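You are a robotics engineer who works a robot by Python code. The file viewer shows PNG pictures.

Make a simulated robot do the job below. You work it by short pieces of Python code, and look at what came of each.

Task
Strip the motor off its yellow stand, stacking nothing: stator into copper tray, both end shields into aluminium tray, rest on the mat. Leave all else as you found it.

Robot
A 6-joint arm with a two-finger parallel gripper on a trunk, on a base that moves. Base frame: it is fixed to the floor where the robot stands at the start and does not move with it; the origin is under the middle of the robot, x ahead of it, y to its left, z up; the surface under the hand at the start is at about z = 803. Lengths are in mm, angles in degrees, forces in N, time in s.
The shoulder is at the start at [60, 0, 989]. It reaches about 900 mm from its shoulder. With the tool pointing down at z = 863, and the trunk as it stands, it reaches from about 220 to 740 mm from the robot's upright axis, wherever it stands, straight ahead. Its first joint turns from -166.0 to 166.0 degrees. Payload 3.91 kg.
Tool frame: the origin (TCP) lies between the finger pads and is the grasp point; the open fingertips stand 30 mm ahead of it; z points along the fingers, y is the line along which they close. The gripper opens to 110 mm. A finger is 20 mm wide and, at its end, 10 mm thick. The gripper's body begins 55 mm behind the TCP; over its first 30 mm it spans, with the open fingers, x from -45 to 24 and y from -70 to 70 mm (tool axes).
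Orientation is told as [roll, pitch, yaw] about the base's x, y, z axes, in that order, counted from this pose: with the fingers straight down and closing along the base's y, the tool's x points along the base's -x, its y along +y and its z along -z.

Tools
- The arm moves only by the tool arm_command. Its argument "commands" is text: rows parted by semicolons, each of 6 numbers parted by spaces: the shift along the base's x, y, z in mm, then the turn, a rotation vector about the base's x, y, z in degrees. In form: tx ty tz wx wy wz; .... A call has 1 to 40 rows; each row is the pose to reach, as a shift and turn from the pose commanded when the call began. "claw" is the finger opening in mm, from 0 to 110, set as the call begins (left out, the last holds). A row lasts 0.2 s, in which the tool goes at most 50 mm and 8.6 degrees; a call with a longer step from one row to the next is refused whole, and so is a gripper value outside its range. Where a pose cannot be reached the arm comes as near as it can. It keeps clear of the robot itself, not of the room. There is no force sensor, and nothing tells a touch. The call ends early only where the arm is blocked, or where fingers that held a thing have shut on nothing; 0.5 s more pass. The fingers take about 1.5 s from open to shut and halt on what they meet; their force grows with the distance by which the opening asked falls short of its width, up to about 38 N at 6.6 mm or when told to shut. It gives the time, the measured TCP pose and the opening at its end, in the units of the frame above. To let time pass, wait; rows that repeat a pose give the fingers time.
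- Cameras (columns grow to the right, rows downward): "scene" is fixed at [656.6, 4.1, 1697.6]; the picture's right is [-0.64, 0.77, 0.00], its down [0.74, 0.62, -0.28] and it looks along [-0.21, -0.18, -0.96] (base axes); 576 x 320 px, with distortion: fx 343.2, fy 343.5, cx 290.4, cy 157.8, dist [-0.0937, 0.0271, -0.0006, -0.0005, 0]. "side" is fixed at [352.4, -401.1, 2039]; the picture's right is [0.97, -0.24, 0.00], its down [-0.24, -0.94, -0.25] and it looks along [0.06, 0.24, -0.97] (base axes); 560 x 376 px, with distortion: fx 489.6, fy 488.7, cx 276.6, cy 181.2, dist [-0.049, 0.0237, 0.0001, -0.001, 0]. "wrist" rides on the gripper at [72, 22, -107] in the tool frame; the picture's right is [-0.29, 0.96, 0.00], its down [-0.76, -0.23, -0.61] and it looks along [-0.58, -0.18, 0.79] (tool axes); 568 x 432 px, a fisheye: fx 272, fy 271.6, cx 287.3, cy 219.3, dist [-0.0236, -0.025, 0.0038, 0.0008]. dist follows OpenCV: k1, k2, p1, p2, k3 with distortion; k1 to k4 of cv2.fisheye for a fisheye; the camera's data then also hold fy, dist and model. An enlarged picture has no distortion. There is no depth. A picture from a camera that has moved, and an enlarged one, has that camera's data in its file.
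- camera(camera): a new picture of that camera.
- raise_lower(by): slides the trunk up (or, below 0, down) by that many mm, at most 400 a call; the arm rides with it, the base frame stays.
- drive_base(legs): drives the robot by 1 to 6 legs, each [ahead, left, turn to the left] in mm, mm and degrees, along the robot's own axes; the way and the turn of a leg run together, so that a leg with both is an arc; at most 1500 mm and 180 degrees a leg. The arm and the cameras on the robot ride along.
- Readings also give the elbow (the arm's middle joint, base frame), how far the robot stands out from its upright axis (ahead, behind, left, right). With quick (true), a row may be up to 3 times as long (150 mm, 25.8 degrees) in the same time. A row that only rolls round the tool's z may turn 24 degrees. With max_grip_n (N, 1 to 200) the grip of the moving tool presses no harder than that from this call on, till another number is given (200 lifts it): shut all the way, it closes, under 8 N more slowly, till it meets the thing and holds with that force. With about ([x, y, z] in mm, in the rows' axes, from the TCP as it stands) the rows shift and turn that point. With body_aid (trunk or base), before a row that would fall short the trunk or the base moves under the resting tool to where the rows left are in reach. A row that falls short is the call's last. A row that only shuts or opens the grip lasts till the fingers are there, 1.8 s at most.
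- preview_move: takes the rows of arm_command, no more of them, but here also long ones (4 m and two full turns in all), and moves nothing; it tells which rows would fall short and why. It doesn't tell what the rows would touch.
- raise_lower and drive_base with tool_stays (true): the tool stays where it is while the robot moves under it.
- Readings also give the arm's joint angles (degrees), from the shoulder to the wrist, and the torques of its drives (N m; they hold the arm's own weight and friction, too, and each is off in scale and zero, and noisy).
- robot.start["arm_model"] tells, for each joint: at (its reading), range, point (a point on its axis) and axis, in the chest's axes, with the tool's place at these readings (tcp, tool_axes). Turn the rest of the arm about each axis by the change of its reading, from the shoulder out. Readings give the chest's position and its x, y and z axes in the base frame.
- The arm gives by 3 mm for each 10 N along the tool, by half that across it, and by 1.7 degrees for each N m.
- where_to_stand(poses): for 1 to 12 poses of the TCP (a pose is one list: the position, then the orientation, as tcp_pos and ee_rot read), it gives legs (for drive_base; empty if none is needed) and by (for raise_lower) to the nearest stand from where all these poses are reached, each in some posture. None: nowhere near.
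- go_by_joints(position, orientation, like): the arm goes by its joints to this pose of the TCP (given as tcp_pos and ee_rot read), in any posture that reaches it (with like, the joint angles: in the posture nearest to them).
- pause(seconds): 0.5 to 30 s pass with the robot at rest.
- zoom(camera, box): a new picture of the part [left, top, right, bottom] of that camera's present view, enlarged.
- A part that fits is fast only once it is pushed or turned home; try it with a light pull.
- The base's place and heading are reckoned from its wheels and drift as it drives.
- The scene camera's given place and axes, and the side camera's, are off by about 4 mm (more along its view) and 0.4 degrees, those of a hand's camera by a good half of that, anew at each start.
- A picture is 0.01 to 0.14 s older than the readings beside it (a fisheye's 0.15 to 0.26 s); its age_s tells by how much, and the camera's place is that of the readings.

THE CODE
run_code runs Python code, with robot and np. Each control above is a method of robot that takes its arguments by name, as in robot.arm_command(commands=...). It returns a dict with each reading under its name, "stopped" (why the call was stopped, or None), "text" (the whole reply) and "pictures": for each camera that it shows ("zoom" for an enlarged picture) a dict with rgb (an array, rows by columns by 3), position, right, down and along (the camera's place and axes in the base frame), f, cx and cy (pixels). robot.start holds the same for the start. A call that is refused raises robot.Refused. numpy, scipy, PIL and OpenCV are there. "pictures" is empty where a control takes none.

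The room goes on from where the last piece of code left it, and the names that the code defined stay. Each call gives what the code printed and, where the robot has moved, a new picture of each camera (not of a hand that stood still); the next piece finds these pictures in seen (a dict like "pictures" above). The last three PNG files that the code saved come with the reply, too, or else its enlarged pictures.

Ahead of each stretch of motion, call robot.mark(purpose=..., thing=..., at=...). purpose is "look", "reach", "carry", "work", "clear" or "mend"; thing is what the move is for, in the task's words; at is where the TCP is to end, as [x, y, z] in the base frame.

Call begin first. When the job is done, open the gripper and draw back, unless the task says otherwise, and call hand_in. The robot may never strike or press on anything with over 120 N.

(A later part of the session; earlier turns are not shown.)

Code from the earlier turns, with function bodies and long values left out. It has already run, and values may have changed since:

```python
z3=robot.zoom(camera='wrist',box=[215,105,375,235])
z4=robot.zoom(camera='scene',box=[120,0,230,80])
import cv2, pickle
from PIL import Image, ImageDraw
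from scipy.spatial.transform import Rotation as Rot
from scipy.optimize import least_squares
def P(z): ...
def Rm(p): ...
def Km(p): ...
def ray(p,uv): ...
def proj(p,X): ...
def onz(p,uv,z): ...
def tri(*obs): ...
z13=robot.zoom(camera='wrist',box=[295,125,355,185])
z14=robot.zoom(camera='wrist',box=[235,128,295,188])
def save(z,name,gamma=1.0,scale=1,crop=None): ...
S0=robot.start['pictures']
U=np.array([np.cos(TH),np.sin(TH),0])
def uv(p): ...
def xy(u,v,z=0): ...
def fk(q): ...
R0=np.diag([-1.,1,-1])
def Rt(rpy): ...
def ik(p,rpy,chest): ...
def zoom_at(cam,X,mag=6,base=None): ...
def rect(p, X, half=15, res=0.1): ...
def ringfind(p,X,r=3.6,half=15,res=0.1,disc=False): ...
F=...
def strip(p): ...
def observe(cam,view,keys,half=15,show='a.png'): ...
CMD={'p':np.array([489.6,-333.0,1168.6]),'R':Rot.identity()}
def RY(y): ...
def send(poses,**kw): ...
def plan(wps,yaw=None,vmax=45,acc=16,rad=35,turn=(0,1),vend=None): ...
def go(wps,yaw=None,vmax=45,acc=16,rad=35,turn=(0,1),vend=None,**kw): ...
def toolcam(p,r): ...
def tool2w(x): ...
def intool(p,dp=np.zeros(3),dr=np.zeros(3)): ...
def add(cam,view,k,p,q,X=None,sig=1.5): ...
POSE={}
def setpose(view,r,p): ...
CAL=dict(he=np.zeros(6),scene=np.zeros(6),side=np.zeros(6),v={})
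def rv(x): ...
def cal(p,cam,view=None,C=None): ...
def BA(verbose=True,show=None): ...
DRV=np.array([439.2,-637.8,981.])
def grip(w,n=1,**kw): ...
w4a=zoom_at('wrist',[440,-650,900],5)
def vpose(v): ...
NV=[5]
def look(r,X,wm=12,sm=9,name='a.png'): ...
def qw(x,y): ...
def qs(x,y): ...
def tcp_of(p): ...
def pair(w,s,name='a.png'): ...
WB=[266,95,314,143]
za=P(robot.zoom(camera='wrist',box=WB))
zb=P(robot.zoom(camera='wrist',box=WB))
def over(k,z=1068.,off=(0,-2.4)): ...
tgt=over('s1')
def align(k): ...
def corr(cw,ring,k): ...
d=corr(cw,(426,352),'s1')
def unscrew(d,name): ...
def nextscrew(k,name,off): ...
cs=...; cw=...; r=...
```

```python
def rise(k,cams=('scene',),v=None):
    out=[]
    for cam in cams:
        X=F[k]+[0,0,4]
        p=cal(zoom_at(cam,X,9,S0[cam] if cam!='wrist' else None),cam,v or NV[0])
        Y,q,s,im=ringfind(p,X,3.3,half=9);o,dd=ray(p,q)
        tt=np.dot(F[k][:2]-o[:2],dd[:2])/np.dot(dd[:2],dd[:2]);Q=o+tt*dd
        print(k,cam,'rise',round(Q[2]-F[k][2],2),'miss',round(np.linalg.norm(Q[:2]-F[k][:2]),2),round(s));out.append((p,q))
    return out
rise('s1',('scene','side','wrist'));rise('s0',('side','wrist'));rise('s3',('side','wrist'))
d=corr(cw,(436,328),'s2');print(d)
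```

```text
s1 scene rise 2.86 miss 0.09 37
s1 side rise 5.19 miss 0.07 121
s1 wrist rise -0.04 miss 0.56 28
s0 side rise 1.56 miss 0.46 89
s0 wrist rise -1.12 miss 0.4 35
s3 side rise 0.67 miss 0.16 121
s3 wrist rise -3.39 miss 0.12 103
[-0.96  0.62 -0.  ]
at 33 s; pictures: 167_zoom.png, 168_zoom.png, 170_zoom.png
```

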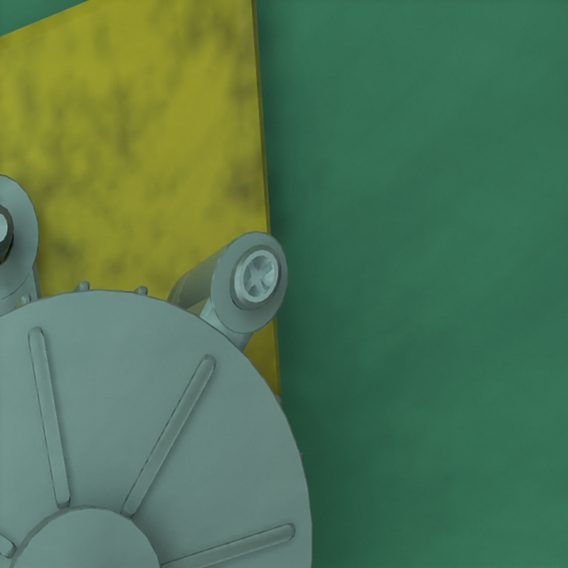

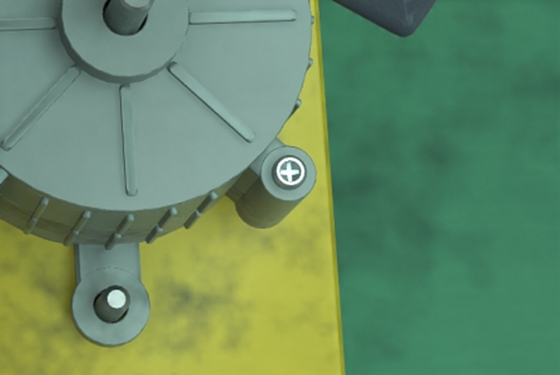

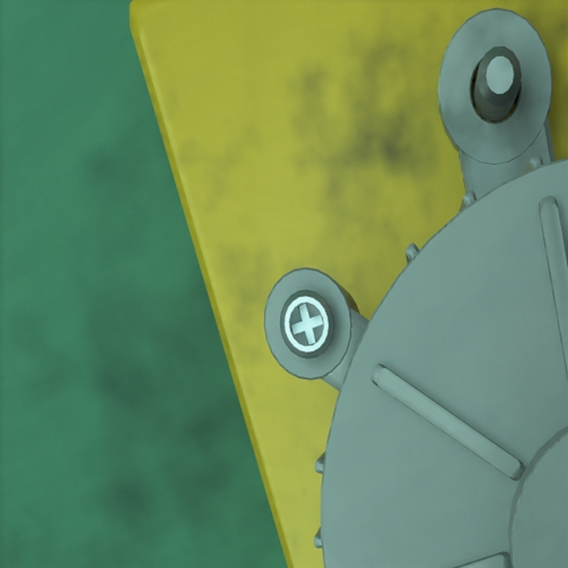

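```python
r=unscrew(d,'third screw')
if r['tcp_pos'][2]>1068.8 and not r['stopped']:
    r=nextscrew('s3','fourth screw',(-0.7,-1.5))
    cw,cs=align('s3')
    rise('s2',('scene','side'))
else: cw,cs=align('s2')
```

```text
rows 13 cmd [ 569.32 -197.15 1061.  ] tcp [568.6, -196.6, 1072.6] [-0.6, 0.1, 79.1] grip 41.9 tq [0.42, -7.29, 0.08, -0.31, 0.26, -0.03, -0.16] trunk [-529.0, 61.0] t 35.7  
rows 7 cmd [ 551.91 -279.68 1068.  ] tcp [552.8, -279.7, 1069.0] [0.1, 0.0, 79.1] grip 41.9 tq [0.27, -18.1, 0.01, -6.56, 0.02, 0.0, -0.06] trunk [-529.0, 61.0] t 37.8  
view 11 [ 552.63 -279.82 1068.78] [-0.   -0.05 79.13]
s2 scene rise 4.1 miss 0.32 45
s2 side rise -16.46 miss 0.09 2
at 38 s; pictures: scene, wrist, side, a.png
```

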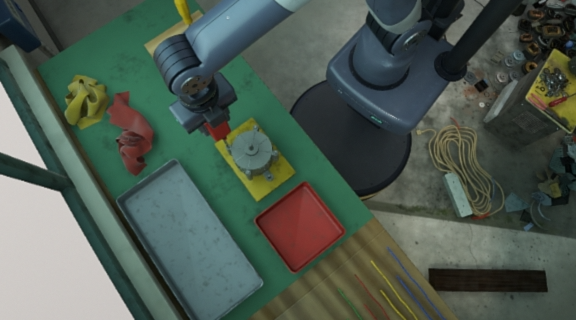

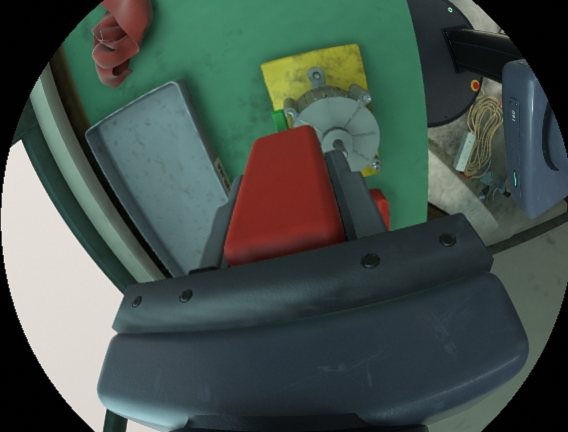

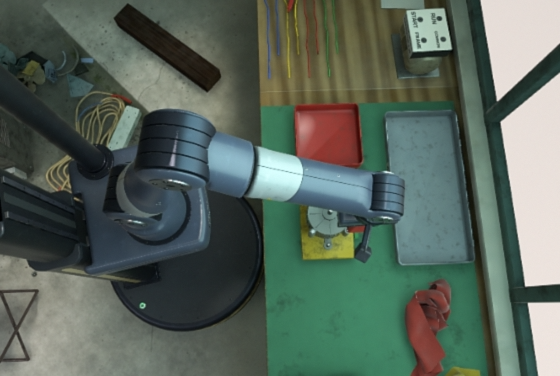

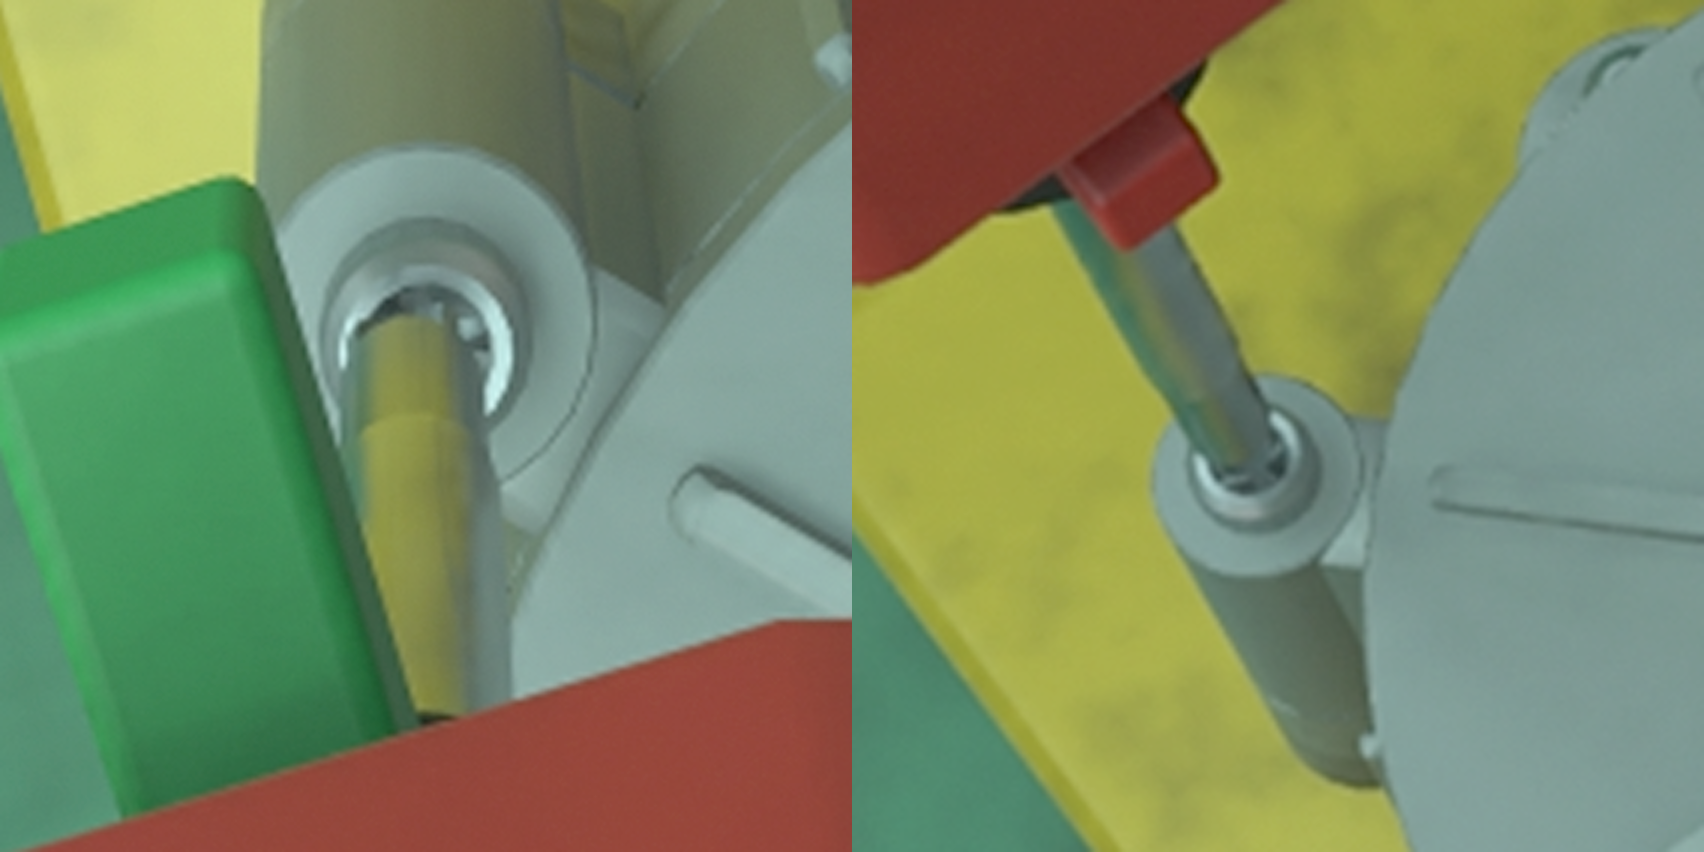

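```python
d=corr(cw,(425,355),'s3');print(d)
r=unscrew(d*0.9,'fourth screw')
if r['tcp_pos'][2]>1068.8 and not r['stopped']:
    robot.mark(purpose='carry',thing='red screwdriver',at=list(DRV))
    r=go([[CMD['p'][0],CMD['p'][1],1105],[DRV[0],DRV[1],1090],[DRV[0],DRV[1],1048]],acc=12,vend=7,rad=25)
    F['holeT']=F['hole']+[0,0,0]
    cw,cs=align('hole')
    for k in('s0','s1','s2','s3'):
        o=rise(k,('scene','side'));print('   ',tri(*o)[0]-F[k])
else: cw,cs=align('s3')
```

```text
[-0.12  1.22 -0.  ]
rows 13 cmd [ 551.81 -278.58 1061.  ] tcp [552.8, -279.2, 1071.9] [-0.4, 0.1, 79.1] grip 41.9 tq [0.58, -7.56, 0.01, -0.63, 0.27, -0.01, -0.17] trunk [-529.0, 61.0] t 40.5  
rows 14 cmd [ 439.2 -637.8 1048. ] tcp [439.8, -638.0, 1050.2] [0.0, -0.2, 79.1] grip 41.9 tq [0.68, -26.2, 0.19, -7.17, 0.21, -0.01, -0.15] trunk [-529.0, 61.0] t 44.8  
view 12 [ 438.85 -638.11 1049.87] [ 0.02 -0.12 79.08]
s0 scene rise 4.67 miss 0.31 45
s0 side rise 1.56 miss 0.46 118
    [ 0.08 -0.53  3.71]
s1 scene rise 2.86 miss 0.09 43
s1 side rise 5.19 miss 0.07 118
    [0.24 0.2  3.89]
s2 scene rise 4.25 miss 0.41 82
s2 side rise 2.9 miss 0.27 117
    [-0.39  0.04  3.84]
s3 scene rise 3.87 miss 0.44 78
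s3 side rise 3.18 miss 0.11 117
    [-0.3   0.09  3.9 ]
at 45 s; pictures: scene, wrist, side, a.png
```

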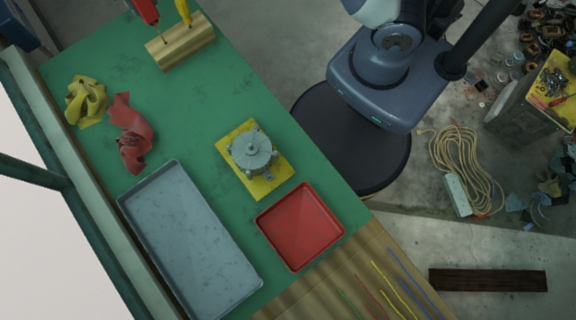

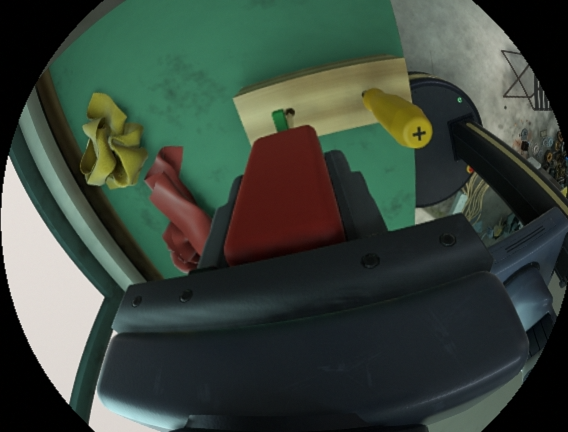

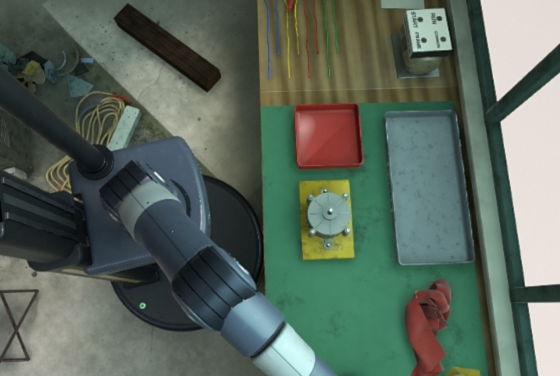

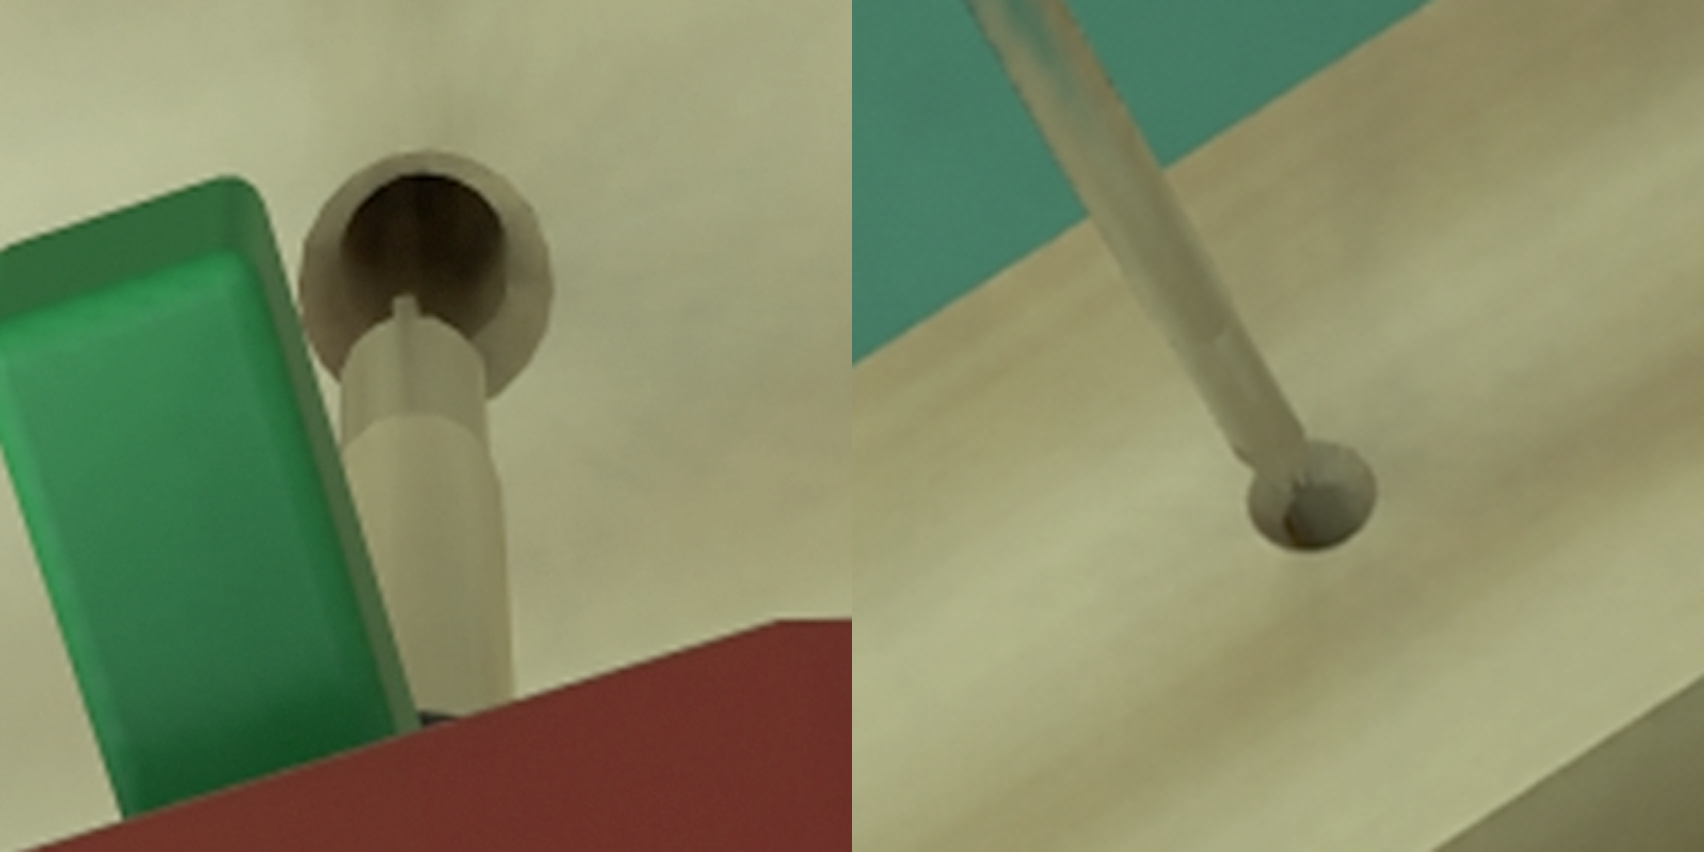

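```python
t=POSE[NV[0]][0];d=(onz(cw,qw(426,283),872.5)-onz(cw,qw(410,350),t[2]-169.4))*[1,1,0];print(d)
p=CMD['p']+d*0.8
r=go([[p[0],p[1],1040],[p[0],p[1],981]],vmax=18,acc=6,vend=4,rad=4)
if abs(r['tcp_pos'][2]-982.5)<2.5:
    robot.mark(purpose='clear',thing='red screwdriver',at=[p[0],p[1],1085])
    r=grip(60)
def axis_z(p,q,c):
    o,dd=ray(p,q);tt=np.dot(np.array(c)[:2]-o[:2],dd[:2])/np.dot(dd[:2],dd[:2]);Q=o+tt*dd;return round(Q[2],1),round(np.linalg.norm(Q[:2]-np.array(c)[:2]),2)
MC=np.mean([F['s%d'%i] for i in range(4)],0);print('centre',MC,uv(MC))
c13,c14,c3=cal(z13,'wrist',0),cal(z14,'wrist',0),cal(z3,'wrist',0)
print('lug top',axis_z(c13,np.array([494,511])/1.6,F['s1']),axis_z(c14,np.array([360,535])/1.6,F['s0']))
print('head top',axis_z(c13,np.array([499,532.5])/1.6,F['s1']),axis_z(c14,np.array([354,557])/1.6,F['s0']))
def circ(c,rad,z,n=90):
    a=np.linspace(0,2*np.pi,n);return np.stack([c[0]+rad*np.cos(a),c[1]+rad*np.sin(a),np.full(n,z)],1)
def overlay(p,curves,name,scale=2,gamma=0.7):
    im=cv2.resize((255*(P(p)['rgb']/255.)**gamma).astype(np.uint8),None,fx=scale,fy=scale,interpolation=cv2.INTER_CUBIC)
    cols=[(255,0,0),(0,0,255),(255,0,255),(255,128,0),(0,255,255),(0,0,0)]
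    for i,c in enumerate(curves):
        for q in (proj(p,c)+.5)*scale-.5: cv2.circle(im,(int(round(q[0])),int(round(q[1]))),1,cols[i%6],-1)
    Image.fromarray(im).save(name)
def fitcirc(p,qq,c=None,z0=890):
    c=MC if c is None else c
    s=least_squares(lambda x:[np.linalg.norm(onz(p,q,x[1])[:2]-c[:2])-x[0] for q in qq],[30,z0]);return s.x,abs(s.fun).max()
print('shield top',fitcirc(c3,[(278,247.5),(146.5,370),(415,355),(285,478)]),'hub top',fitcirc(c3,[(281,349),(236,391),(327,388),(310,421)]))
overlay(c3,[circ(MC,49.5,893.5),circ(MC,16,903.5,40),circ(MC,49.5,852),circ(MC,49.5,822)],'a.png',2)
```

```text
[-0.94 -0.12 -0.  ]
rows 7 cmd [ 438.45 -637.9   981.  ] tcp [436.5, -637.8, 983.8] [-0.4, -0.1, 79.0] grip 41.9 tq [1.53, -25.39, 0.03, -5.52, -0.13, 0.52, -0.09] trunk [-529.0, 61.0] t 46.4  
rows 1 cmd [ 438.45 -637.9   981.  ] tcp [436.1, -637.7, 981.4] [-0.2, -0.1, 79.1] grip 60.0 tq [0.03, -23.64, 0.0, -6.18, 0.09, 0.19, -0.05] trunk [-529.0, 61.0] t 47.1  
centre [ 520.5  -228.15  896.49] [ 557.16 -112.03  896.49]
lug top (np.float64(892.2), np.float64(0.23)) (np.float64(892.0), np.float64(0.14))
head top (np.float64(896.6), np.float64(0.11)) (np.float64(896.6), np.float64(0.01))
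shield top (array([ 50.77, 893.89]), np.float64(0.17573113804341745)) hub top (array([ 17.2 , 905.88]), np.float64(0.5728044919676663))
at 47 s; pictures: scene, wrist, side, a.png
```

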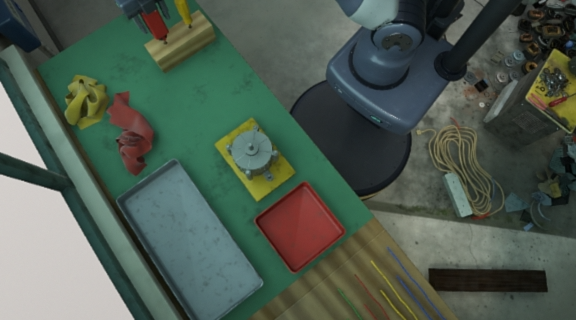

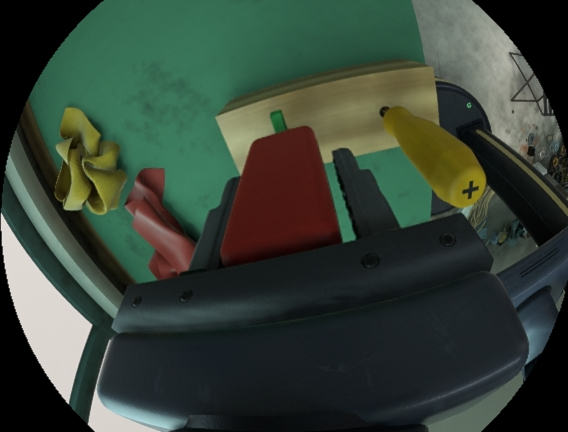

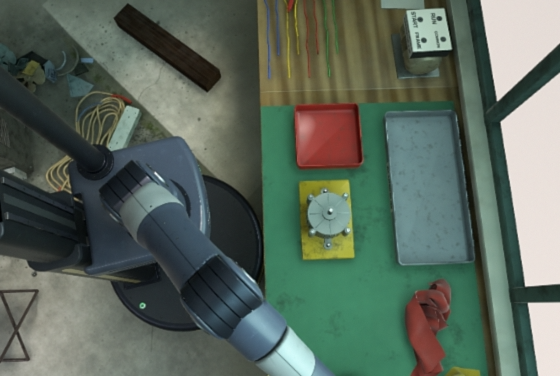

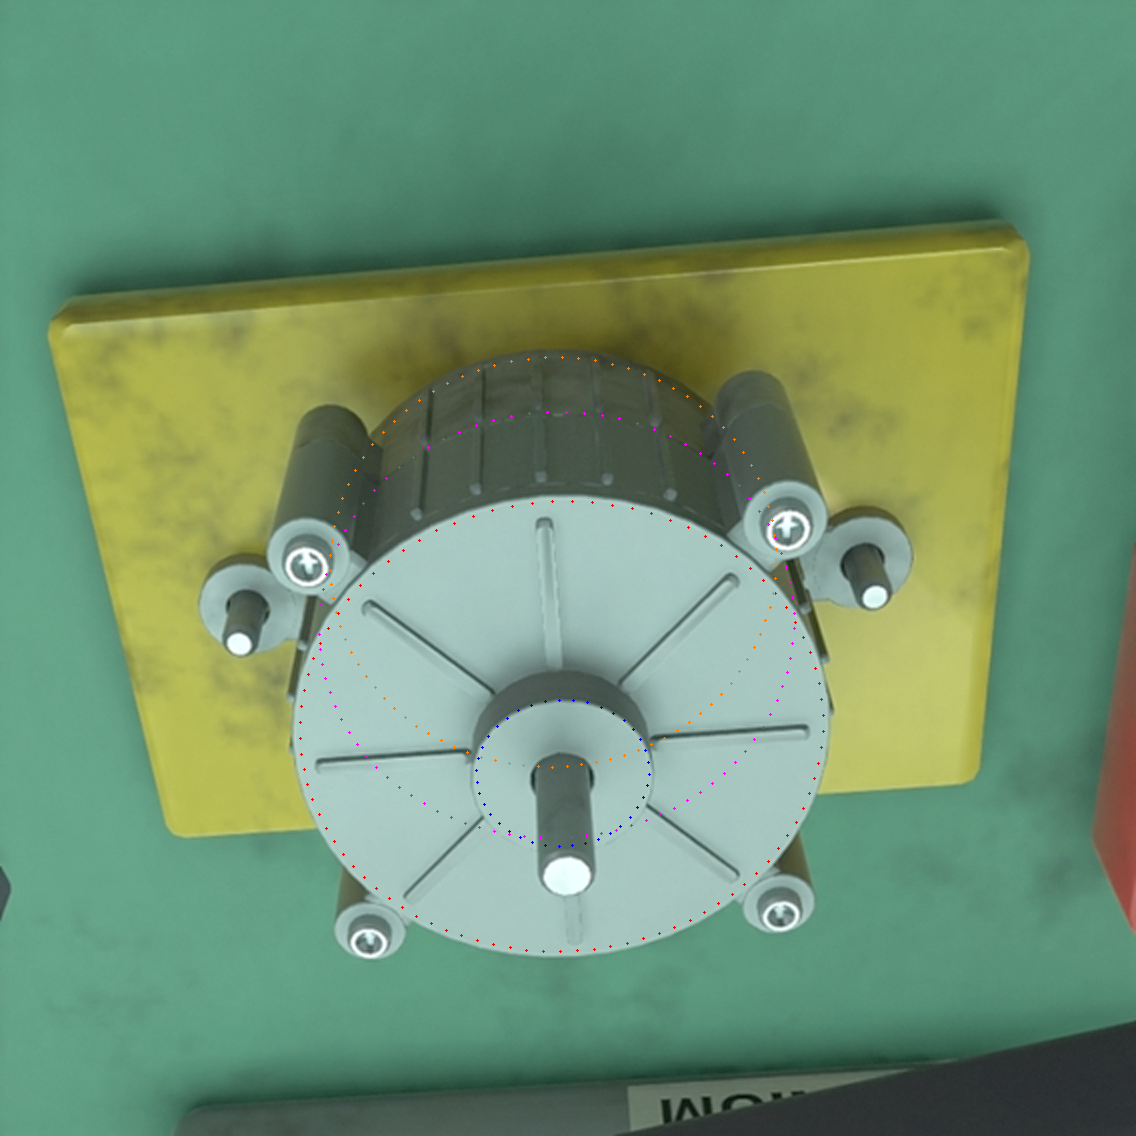

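```python
def RT(a,yaw=77.7): return Rot.from_rotvec(U*a,degrees=True)*RY(yaw)
def tcp_for(X,pt,R): return np.array(X,float)-R.as_matrix()@R0@np.array(pt,float)
ch=np.array([67,-126.6,1088.8])
HP=np.array([5.3,0,27.9])   # head centre in the tool frame
for k in('s0','s1','s2','s3'):
    R=RT(20);p=tcp_for(F[k]+[0,0,1.6],HP,R);print(k,p,ik(p,R.as_euler('xyz',degrees=True),ch)[0],'corner z',(p+R.as_matrix()@R0@[10,0,30])[2])
for u in(480,600):
    R=RT(-50);p=tcp_for(xy(u,-390,818),HP,R);print(p,ik(p,R.as_euler('xyz',degrees=True),ch))
OFF=np.array([0,-0.5,1.3])
R=RT(20);pk=tcp_for(F['s0']+[0.1,-0.5,1.6],HP,R)-OFF
robot.mark(purpose='clear',thing='red screwdriver',at=[CMD['p'][0],CMD['p'][1],1080])
up=plan([[CMD['p'][0]+1,CMD['p'][1],1105],pk+[0,-25,90],pk+[0,0,14]],R,rad=[35,45],turn=(.3,.9),vend=7)
print(send(up,preview=True)['text'])
n=next(i for i,(p,_) in enumerate(up) if p[2]>1075)+1
for p,_ in up: print(p)
```

```text
s0 [ 469.53 -264.69  926.13] [  32.19   37.3   103.13   25.02   49.46 -127.94] corner z 894.522873077302
s1 [ 487.45 -182.57  926.12] [  19.78   35.39  107.     29.1    44.19 -119.72] corner z 894.5117658209207
s2 [ 569.51 -200.52  926.12] [  18.4    43.66   90.2    25.81   51.34 -113.3 ] corner z 894.510048737624
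s3 [ 551.64 -282.63  926.1 ] [  28.69   45.41   86.64   23.26   56.12 -120.87] corner z 894.4923983495725
[ 391.18 -459.09  831.87] (array([ 30.99,  59.92, 106.85, -97.2 ,  47.02, -17.28]), np.float64(2.547100051878331e-13))
[ 508.42 -484.66  831.87] (array([ 26.23,  65.33,  84.17, -77.31,  49.67, -40.29]), np.float64(4.503507295465255e-13))
every row is in reach
[ 438.57 -637.9   996.41]
[ 438.82 -637.9  1027.24]
[ 439.17 -637.87 1070.59]
[ 441.62 -612.79 1097.75]
[ 445.26 -570.83 1087.63]
[ 448.88 -529.02 1076.81]
[ 452.51 -487.2  1065.98]
[ 456.13 -445.38 1055.15]
[ 459.76 -403.56 1044.32]
[ 463.38 -361.74 1033.49]
[ 466.95 -320.21 1021.71]
[ 469.27 -286.91  995.05]
[ 469.63 -273.12  964.46]
[ 469.63 -266.8   945.24]
[ 469.63 -264.69  938.83]
at 47 s; pictures: scene, wrist, side
```

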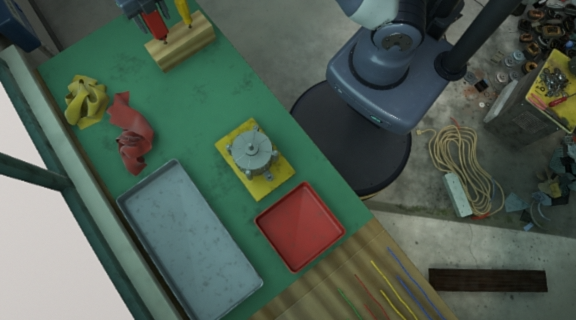

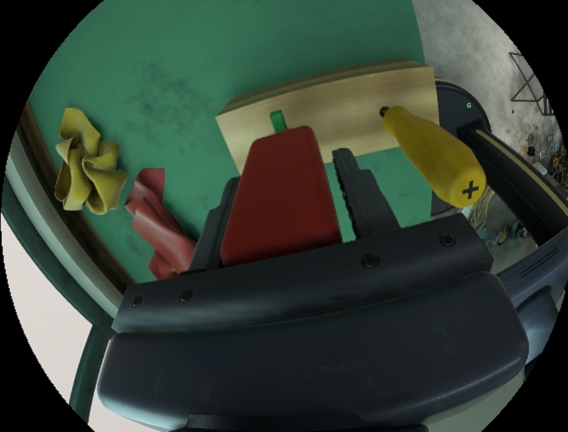

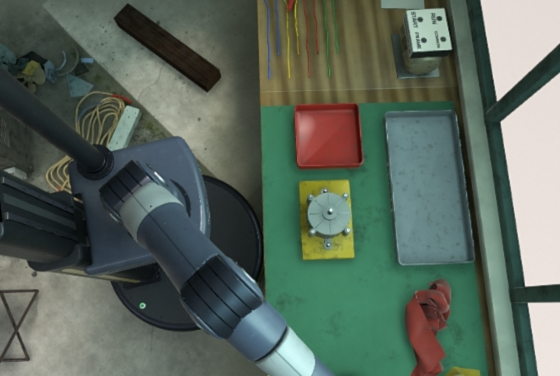

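```python
r=go([[CMD['p'][0]+1,CMD['p'][1],1082]],acc=18)
robot.mark(purpose='reach',thing='first screw',at=list(pk))
r=go([[445,-560,1082],pk+[0,-25,90],pk+[0,0,14]],RT(20),rad=[45,45],turn=(.15,.9),vend=7,claw=22)
def hover(k,X=None):
    X=F[k]+[0,0,3.85] if X is None else X
    NV[0]+=1;v=NV[0];w=zoom_at('wrist',X+[0,0,5],6);setpose(v,r,w)
    cw=cal(w,'wrist',v);Y,q,s,im=ringfind(cw,X,3.3,half=8)
    t,R=vpose(v);G=t+R@HP
    print('view',v,'pose',t,'off',t-CMD['p'],'rot err',(Rot.from_matrix(R@R0)*CMD['R'].inv()).as_rotvec(degrees=True),'\nhead',Y,round(s),'grip pt',G,'d',Y-[0,0,2.25]-G,'uv',uv(Y-G))
    s=zoom_at('scene',X+[0,0,5],6,S0['scene'])
    save(np.hstack([w['rgb'],cv2.resize(s['rgb'][18:302,146:430],None,fx=2,fy=2,interpolation=cv2.INTER_CUBIC)]),'a.png',0.7,1.4)
    return cw,Y-[0,0,2.25]-G
cw,d=hover('s0')
```

```text
rows 4 cmd [ 439.45 -637.9  1082.  ] tcp [439.7, -638.0, 1085.2] [-0.1, 0.0, 79.1] grip 60.0 tq [0.54, -23.06, 0.02, -6.47, 0.18, 0.17, -0.09] trunk [-529.0, 61.0] t 48.5  
rows 13 cmd [ 469.63 -264.69  938.83] tcp [468.8, -265.2, 940.1] [-0.1, -19.7, 77.9] grip 22.0 tq [0.67, -15.25, -0.01, -3.58, 0.35, 0.43, -0.08] trunk [-529.0, 61.0] t 52.1  
view 13 pose [ 469.15 -265.23  939.68] off [-0.48 -0.54  0.85] rot err [-0.33 -0.05  0.13] 
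head [ 471.2  -261.03  900.35] 44 grip pt [ 470.14 -260.93  911.63] d [  1.06  -0.1  -13.52] uv [  1.06   0.13 -11.27]
at 52 s; pictures: scene, wrist, side, a.png
```

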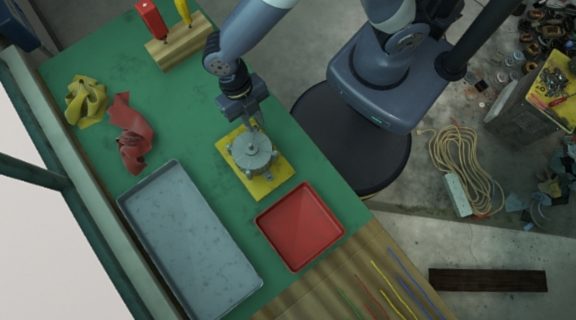

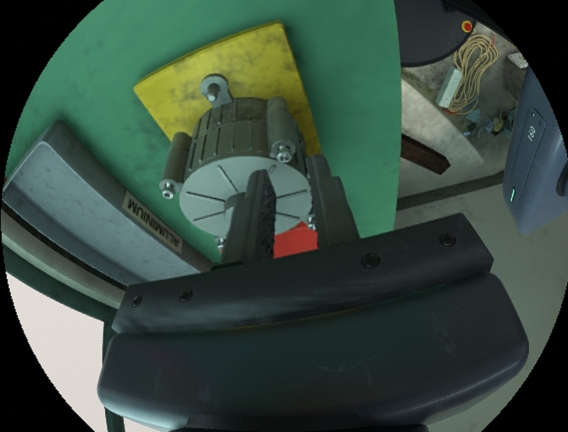

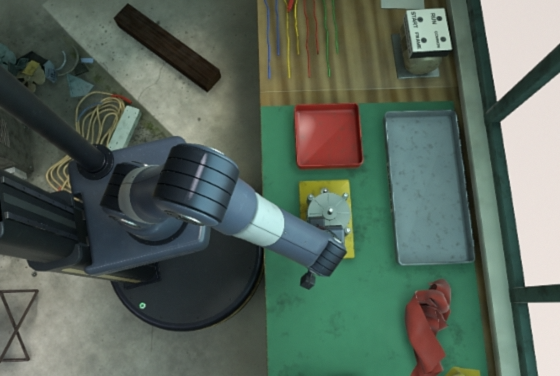

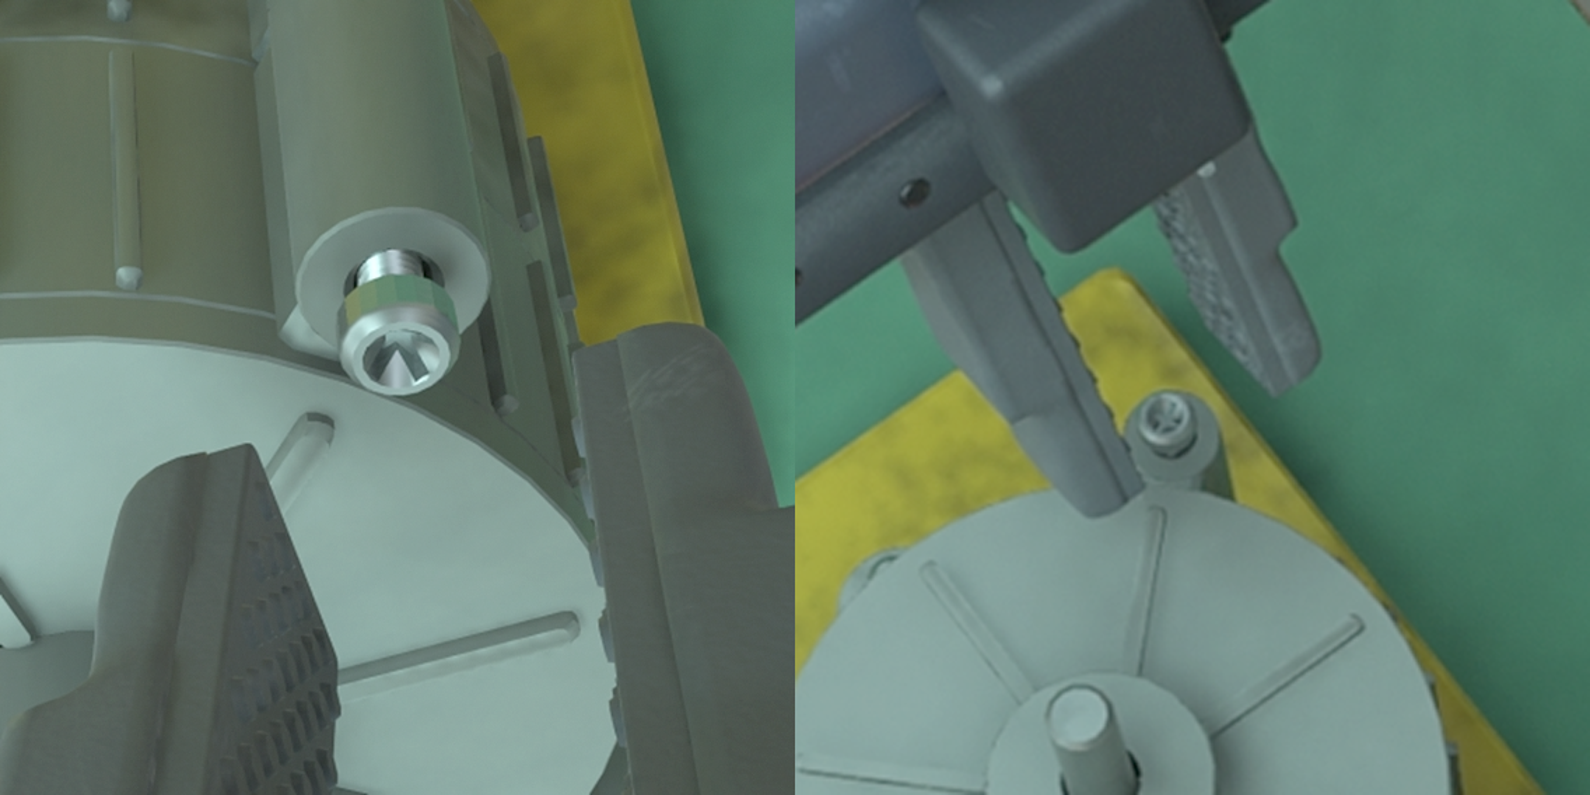

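```python
for q in[(250,442),(574,350)]: print(onz(intool(cw,CAL['he'][:3],CAL['he'][3:]),np.array(q)/1.4,30))
p=CMD['p']+d*[.9,.9,1]
r=go([p],vmax=7,acc=6,vend=3)
r=grip(0,max_grip_n=15)
wg=zoom_at('wrist',F['s0']+[0,0,4],6)
if 4<r['grip_width']<11:
    robot.mark(purpose='carry',thing='first screw',at=list(tcp_for(xy(480,-390,818),HP,RT(-50))))
    r=go([p+[0,0,64]],vmax=20,acc=6,vend=12)
    wl=zoom_at('wrist',F['s0']+[0,0,40],4);NV[0]+=1;setpose(NV[0],r,wl);sl=zoom_at('scene',F['s0']+[0,0,30],6,S0['scene'])
    save(np.hstack([wg['rgb'],wl['rgb']]),'a.png',0.7,1.5);save(sl,'b.png',0.7,2)
```

```text
[  9.62 -11.96  30.  ]
[ 9.62 11.9  30.  ]
rows 3 cmd [ 470.58 -264.78  925.31] tcp [469.8, -265.3, 925.7] [0.0, -19.7, 77.9] grip 22.0 tq [0.7, -16.0, -0.13, -3.19, 0.44, 0.31, -0.14] trunk [-529.0, 61.0] t 53.0  
rows 1 cmd [ 470.58 -264.78  925.31] tcp [469.5, -265.2, 925.4] [0.0, -19.9, 77.9] grip 8.2 tq [-0.14, -15.92, -0.02, -4.08, 0.56, 0.16, -0.05] trunk [-529.0, 61.0] t 54.3  
rows 5 cmd [ 470.58 -264.78  989.31] tcp [471.7, -265.4, 990.0] [0.0, -19.9, 77.9] grip 8.2 tq [-0.01, -15.05, -0.06, -3.92, 0.56, 0.23, -0.05] trunk [-529.0, 61.0] t 55.9
at 56 s; pictures: scene, wrist, side, a.png, b.png
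```

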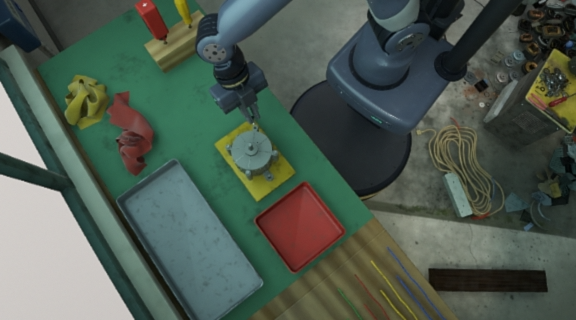

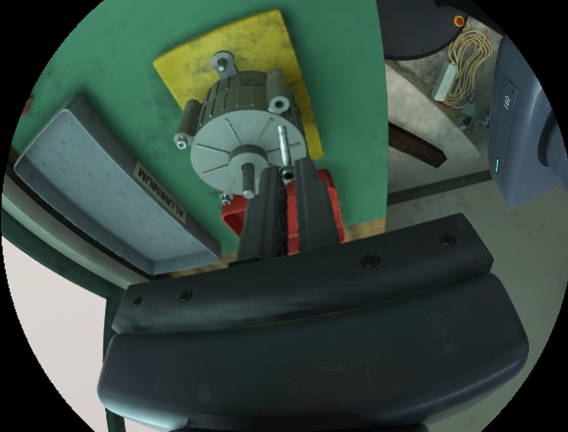

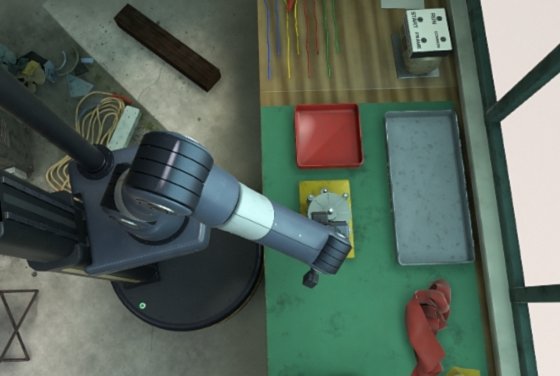

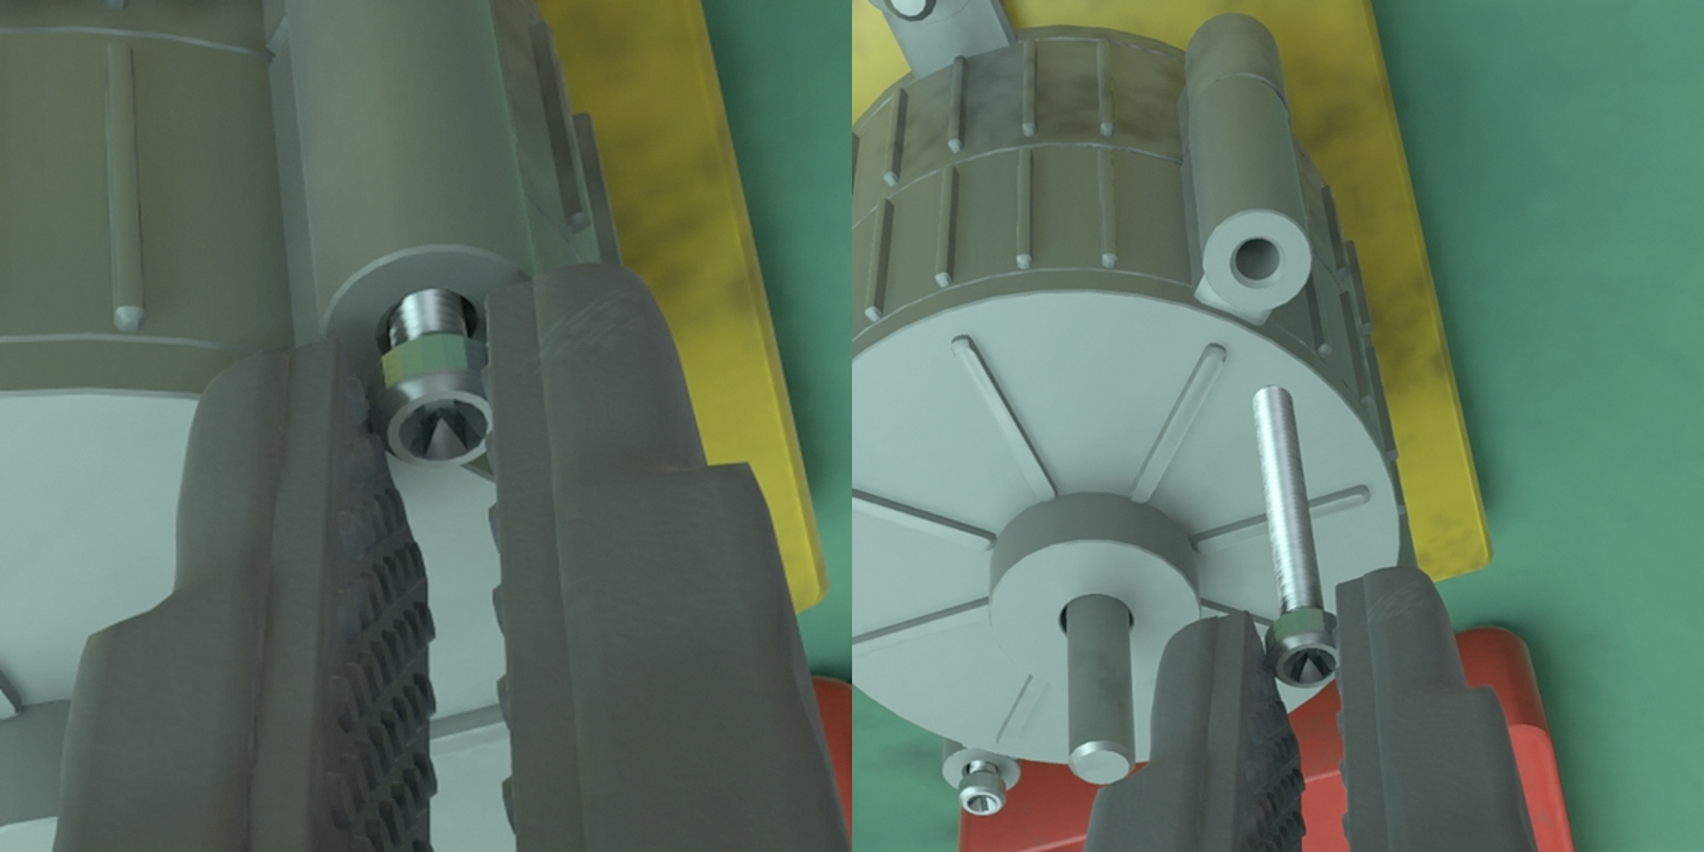

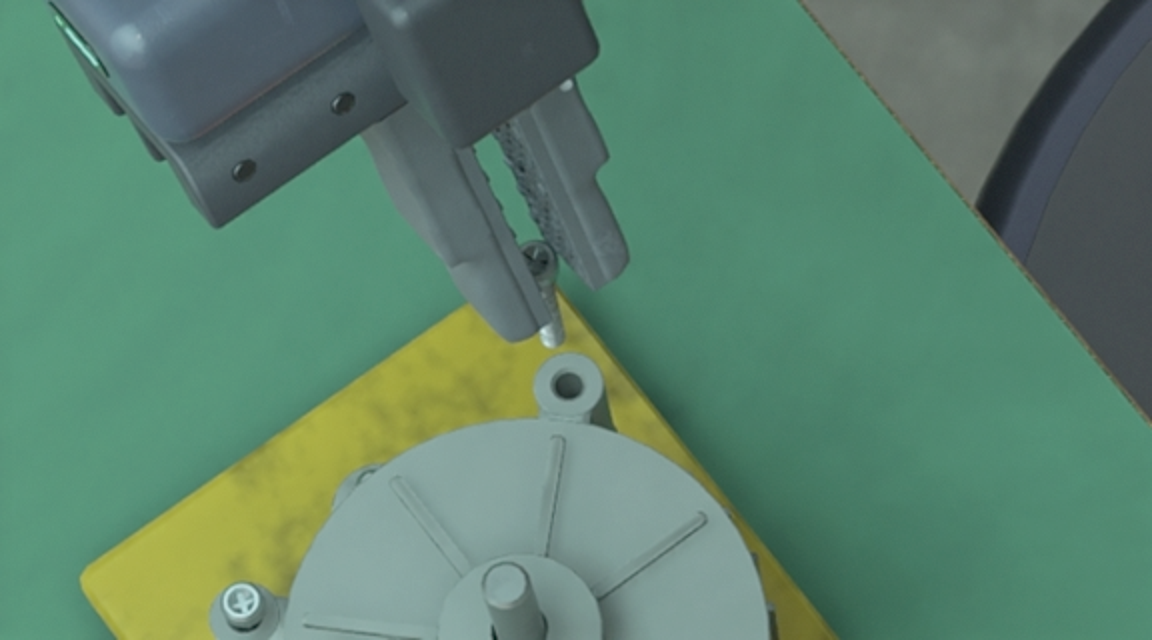

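```python
cw=cal(wl,'wrist',NV[0]);cs=cal(sl,'scene');t,R=vpose(NV[0])
def tool_y0(p,q):
    o,dd=ray(intool(p,CAL['he'][:3],CAL['he'][3:]),q);return o-dd*o[1]/dd[1]
for a,b in [((1272-852,400),(553,337)),((1309-852,666),(536,258))]:
    X,e=tri((cw,np.array(a)/1.5),(cs,np.array(b)/2));print(X,e,R.T@(X-t),tool_y0(wl,np.array(a)/1.5))
print('mat z',axis_z(cal(z4,'scene'),(256,293),F['bc3']),axis_z(cal(w4a,'wrist',4),(79,133),F['bc1']))
def plane_z(pa,pb,c,zs,half=35):
    out=[]
    for z in zs:
        g=[]
        for p in(pa,pb):
            a=rect(p,[c[0],c[1],z],half,0.5)[...,1].astype(np.float32);a=cv2.GaussianBlur(a,(0,0),1.5)-cv2.GaussianBlur(a,(0,0),12);g.append((a-a.mean())/a.std())
        out.append((g[0]*g[1]).mean())
    return zs[int(np.argmax(out))],round(max(out),2)
for c in(xy(520,-390,803),xy(600,-390,803),xy(460,-360,803)):
    a=cal(zoom_at('scene',c,5,S0['scene']),'scene');b=cal(zoom_at('side',c,5,S0['side']),'side')
    print(c,plane_z(a,b,c,np.arange(794,812,.5)),plane_z(a,cal(S0['wrist'],'wrist',0),c,np.arange(794,812,.5)),plane_z(b,cal(S0['wrist'],'wrist',0),c,np.arange(794,812,.5)))
save(np.zeros((8,8,3),np.uint8),'a.png')
```

```text
[ 472.22 -260.6   921.49] [0.06 0.06] [19.01  0.45 66.39] [17.92  0.   70.  ]
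[ 472.51 -259.56  965.13] [0.32 0.32] [ 3.14  0.33 25.72] [ 3.17  0.   25.82]
mat z (np.float64(802.3), np.float64(0.74)) (np.float64(801.4), np.float64(0.15))
[ 424.98 -491.82  803.  ] (np.float64(803.0), np.float32(0.14)) (np.float64(801.0), np.float32(0.11)) (np.float64(803.5), np.float32(0.74))
[ 503.15 -508.87  803.  ] (np.float64(803.0), np.float32(0.84)) (np.float64(801.0), np.float32(0.78)) (np.float64(802.5), np.float32(0.68))
[ 372.75 -449.73  803.  ] (np.float64(807.0), np.float32(0.05)) (np.float64(797.5), np.float32(0.05)) (np.float64(802.5), np.float32(0.8))
at 56 s; pictures: a.png
```

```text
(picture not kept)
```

```python
def boxpts(x,y,z,n=7): return np.stack(np.meshgrid(np.linspace(*x,n),np.linspace(*y,2*n),np.linspace(*z,n)),-1).reshape(-1,3)
HAND=np.vstack([boxpts((-45,24),(-70,70),(-85,-55)),boxpts((-55,35),(-75,75),(-140,-85)),boxpts((-55,55),(-55,55),(-260,-140)),boxpts((50,100),(0,45),(-140,-95))])
def clear(poses,extra=None):
    m=[]
    for p,R in poses:
        X=p+(HAND if extra is None else extra)@(R.as_matrix()@R0).T;out=[]
        for c,rad,top in[(MC,68,901),(MC,6,936),(F['top'],30,1030),(F['ytop'],16,1001)]:
            out.append(np.hypot(np.maximum(np.linalg.norm(X[:,:2]-c[:2],axis=1)-rad,0),np.maximum(X[:,2]-top,0)).min())
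        m.append(out+[X[:,2].min()-802.5])
    return np.min(m,0)
SCR=np.array([[19,0,67],[10,15,30],[-10,15,30],[10,-15,30],[-10,-15,30]],float)
def layplan(u,first=[],turn=(0.0,.85)):
    R=RT(-53);pl=xy(u,-365,829.7)
    return plan(first+[xy(u,-330,CMD['p'][2] if not first else first[-1][2]),pl+[0,0,50],pl],R,rad=[10]*len(first)+[90,25],turn=turn,vend=6,acc=14)
pp=layplan(480);print(len(pp),clear(pp),clear(pp,SCR),send(pp,preview=True)['text'])
if clear(pp).min()>15:
    r=send(pp)
    w=P(robot.zoom(camera='wrist',box=[235,100,335,200]));s=zoom_at('scene',xy(480,-410,810),6,S0['scene']);sd_=zoom_at('side',xy(480,-410,810),6,S0['side'])
```

```text
14 [  5.14  20.29 157.12 160.6   24.36] [ 18.7   48.76 100.96  84.86   1.16] every row is in reach
at 56 s; pictures: scene, wrist, side
```

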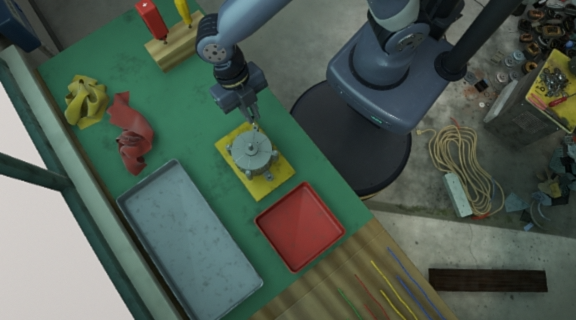

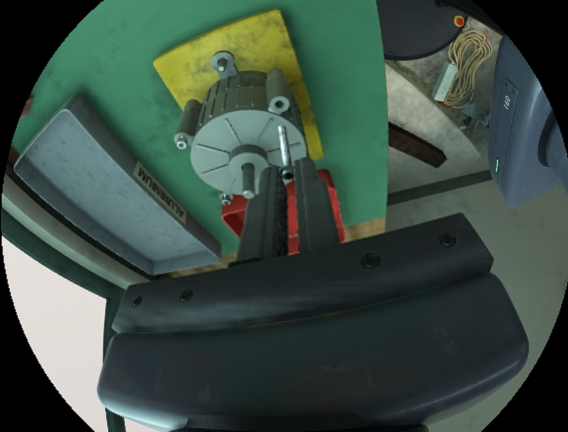

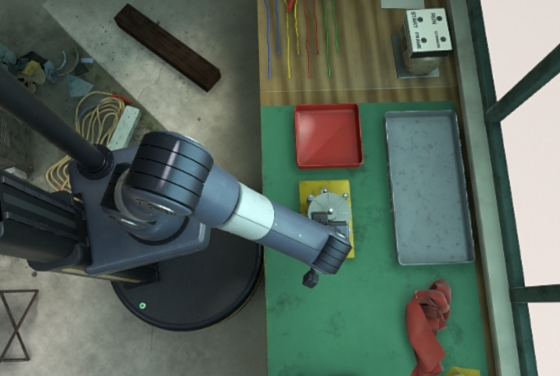

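```python
def layplan(u,first=[],turn=(0.0,.85)):
    R=RT(-53);pl=xy(u,-400,829.7)
    return plan(first+[xy(u,-375,CMD['p'][2] if not first else first[-1][2]),pl+[0,0,50],pl],R,rad=[10]*len(first)+[100,25],turn=turn,vend=6,acc=14)
pp=layplan(480);print(len(pp),clear(pp),clear(pp,SCR),send(pp,preview=True)['text'])
if clear(pp).min()>15:
    robot.mark(purpose='carry',thing='first screw',at=list(pp[-1][0]))
    r=send(pp)
    w=P(robot.zoom(camera='wrist',box=[235,100,335,200]));s=zoom_at('scene',xy(480,-430,810),6,S0['scene']);sd_=zoom_at('side',xy(480,-430,810),6,S0['side'])
```

```text
14 [ 22.3   46.59 129.96 130.47  24.36] [18.73 49.43 76.71 49.87  1.16] every row is in reach
rows 14 cmd [ 383.77 -493.07  829.7 ] tcp [384.7, -493.7, 830.5] [0.3, 53.1, 78.2] grip 8.2 tq [0.67, -19.89, 0.15, -0.22, 0.03, 0.94, -0.14] trunk [-529.0, 61.0] t 59.2
at 59 s; pictures: scene, wrist, side, 221_zoom.png, 222_zoom.png, 223_zoom.png
```

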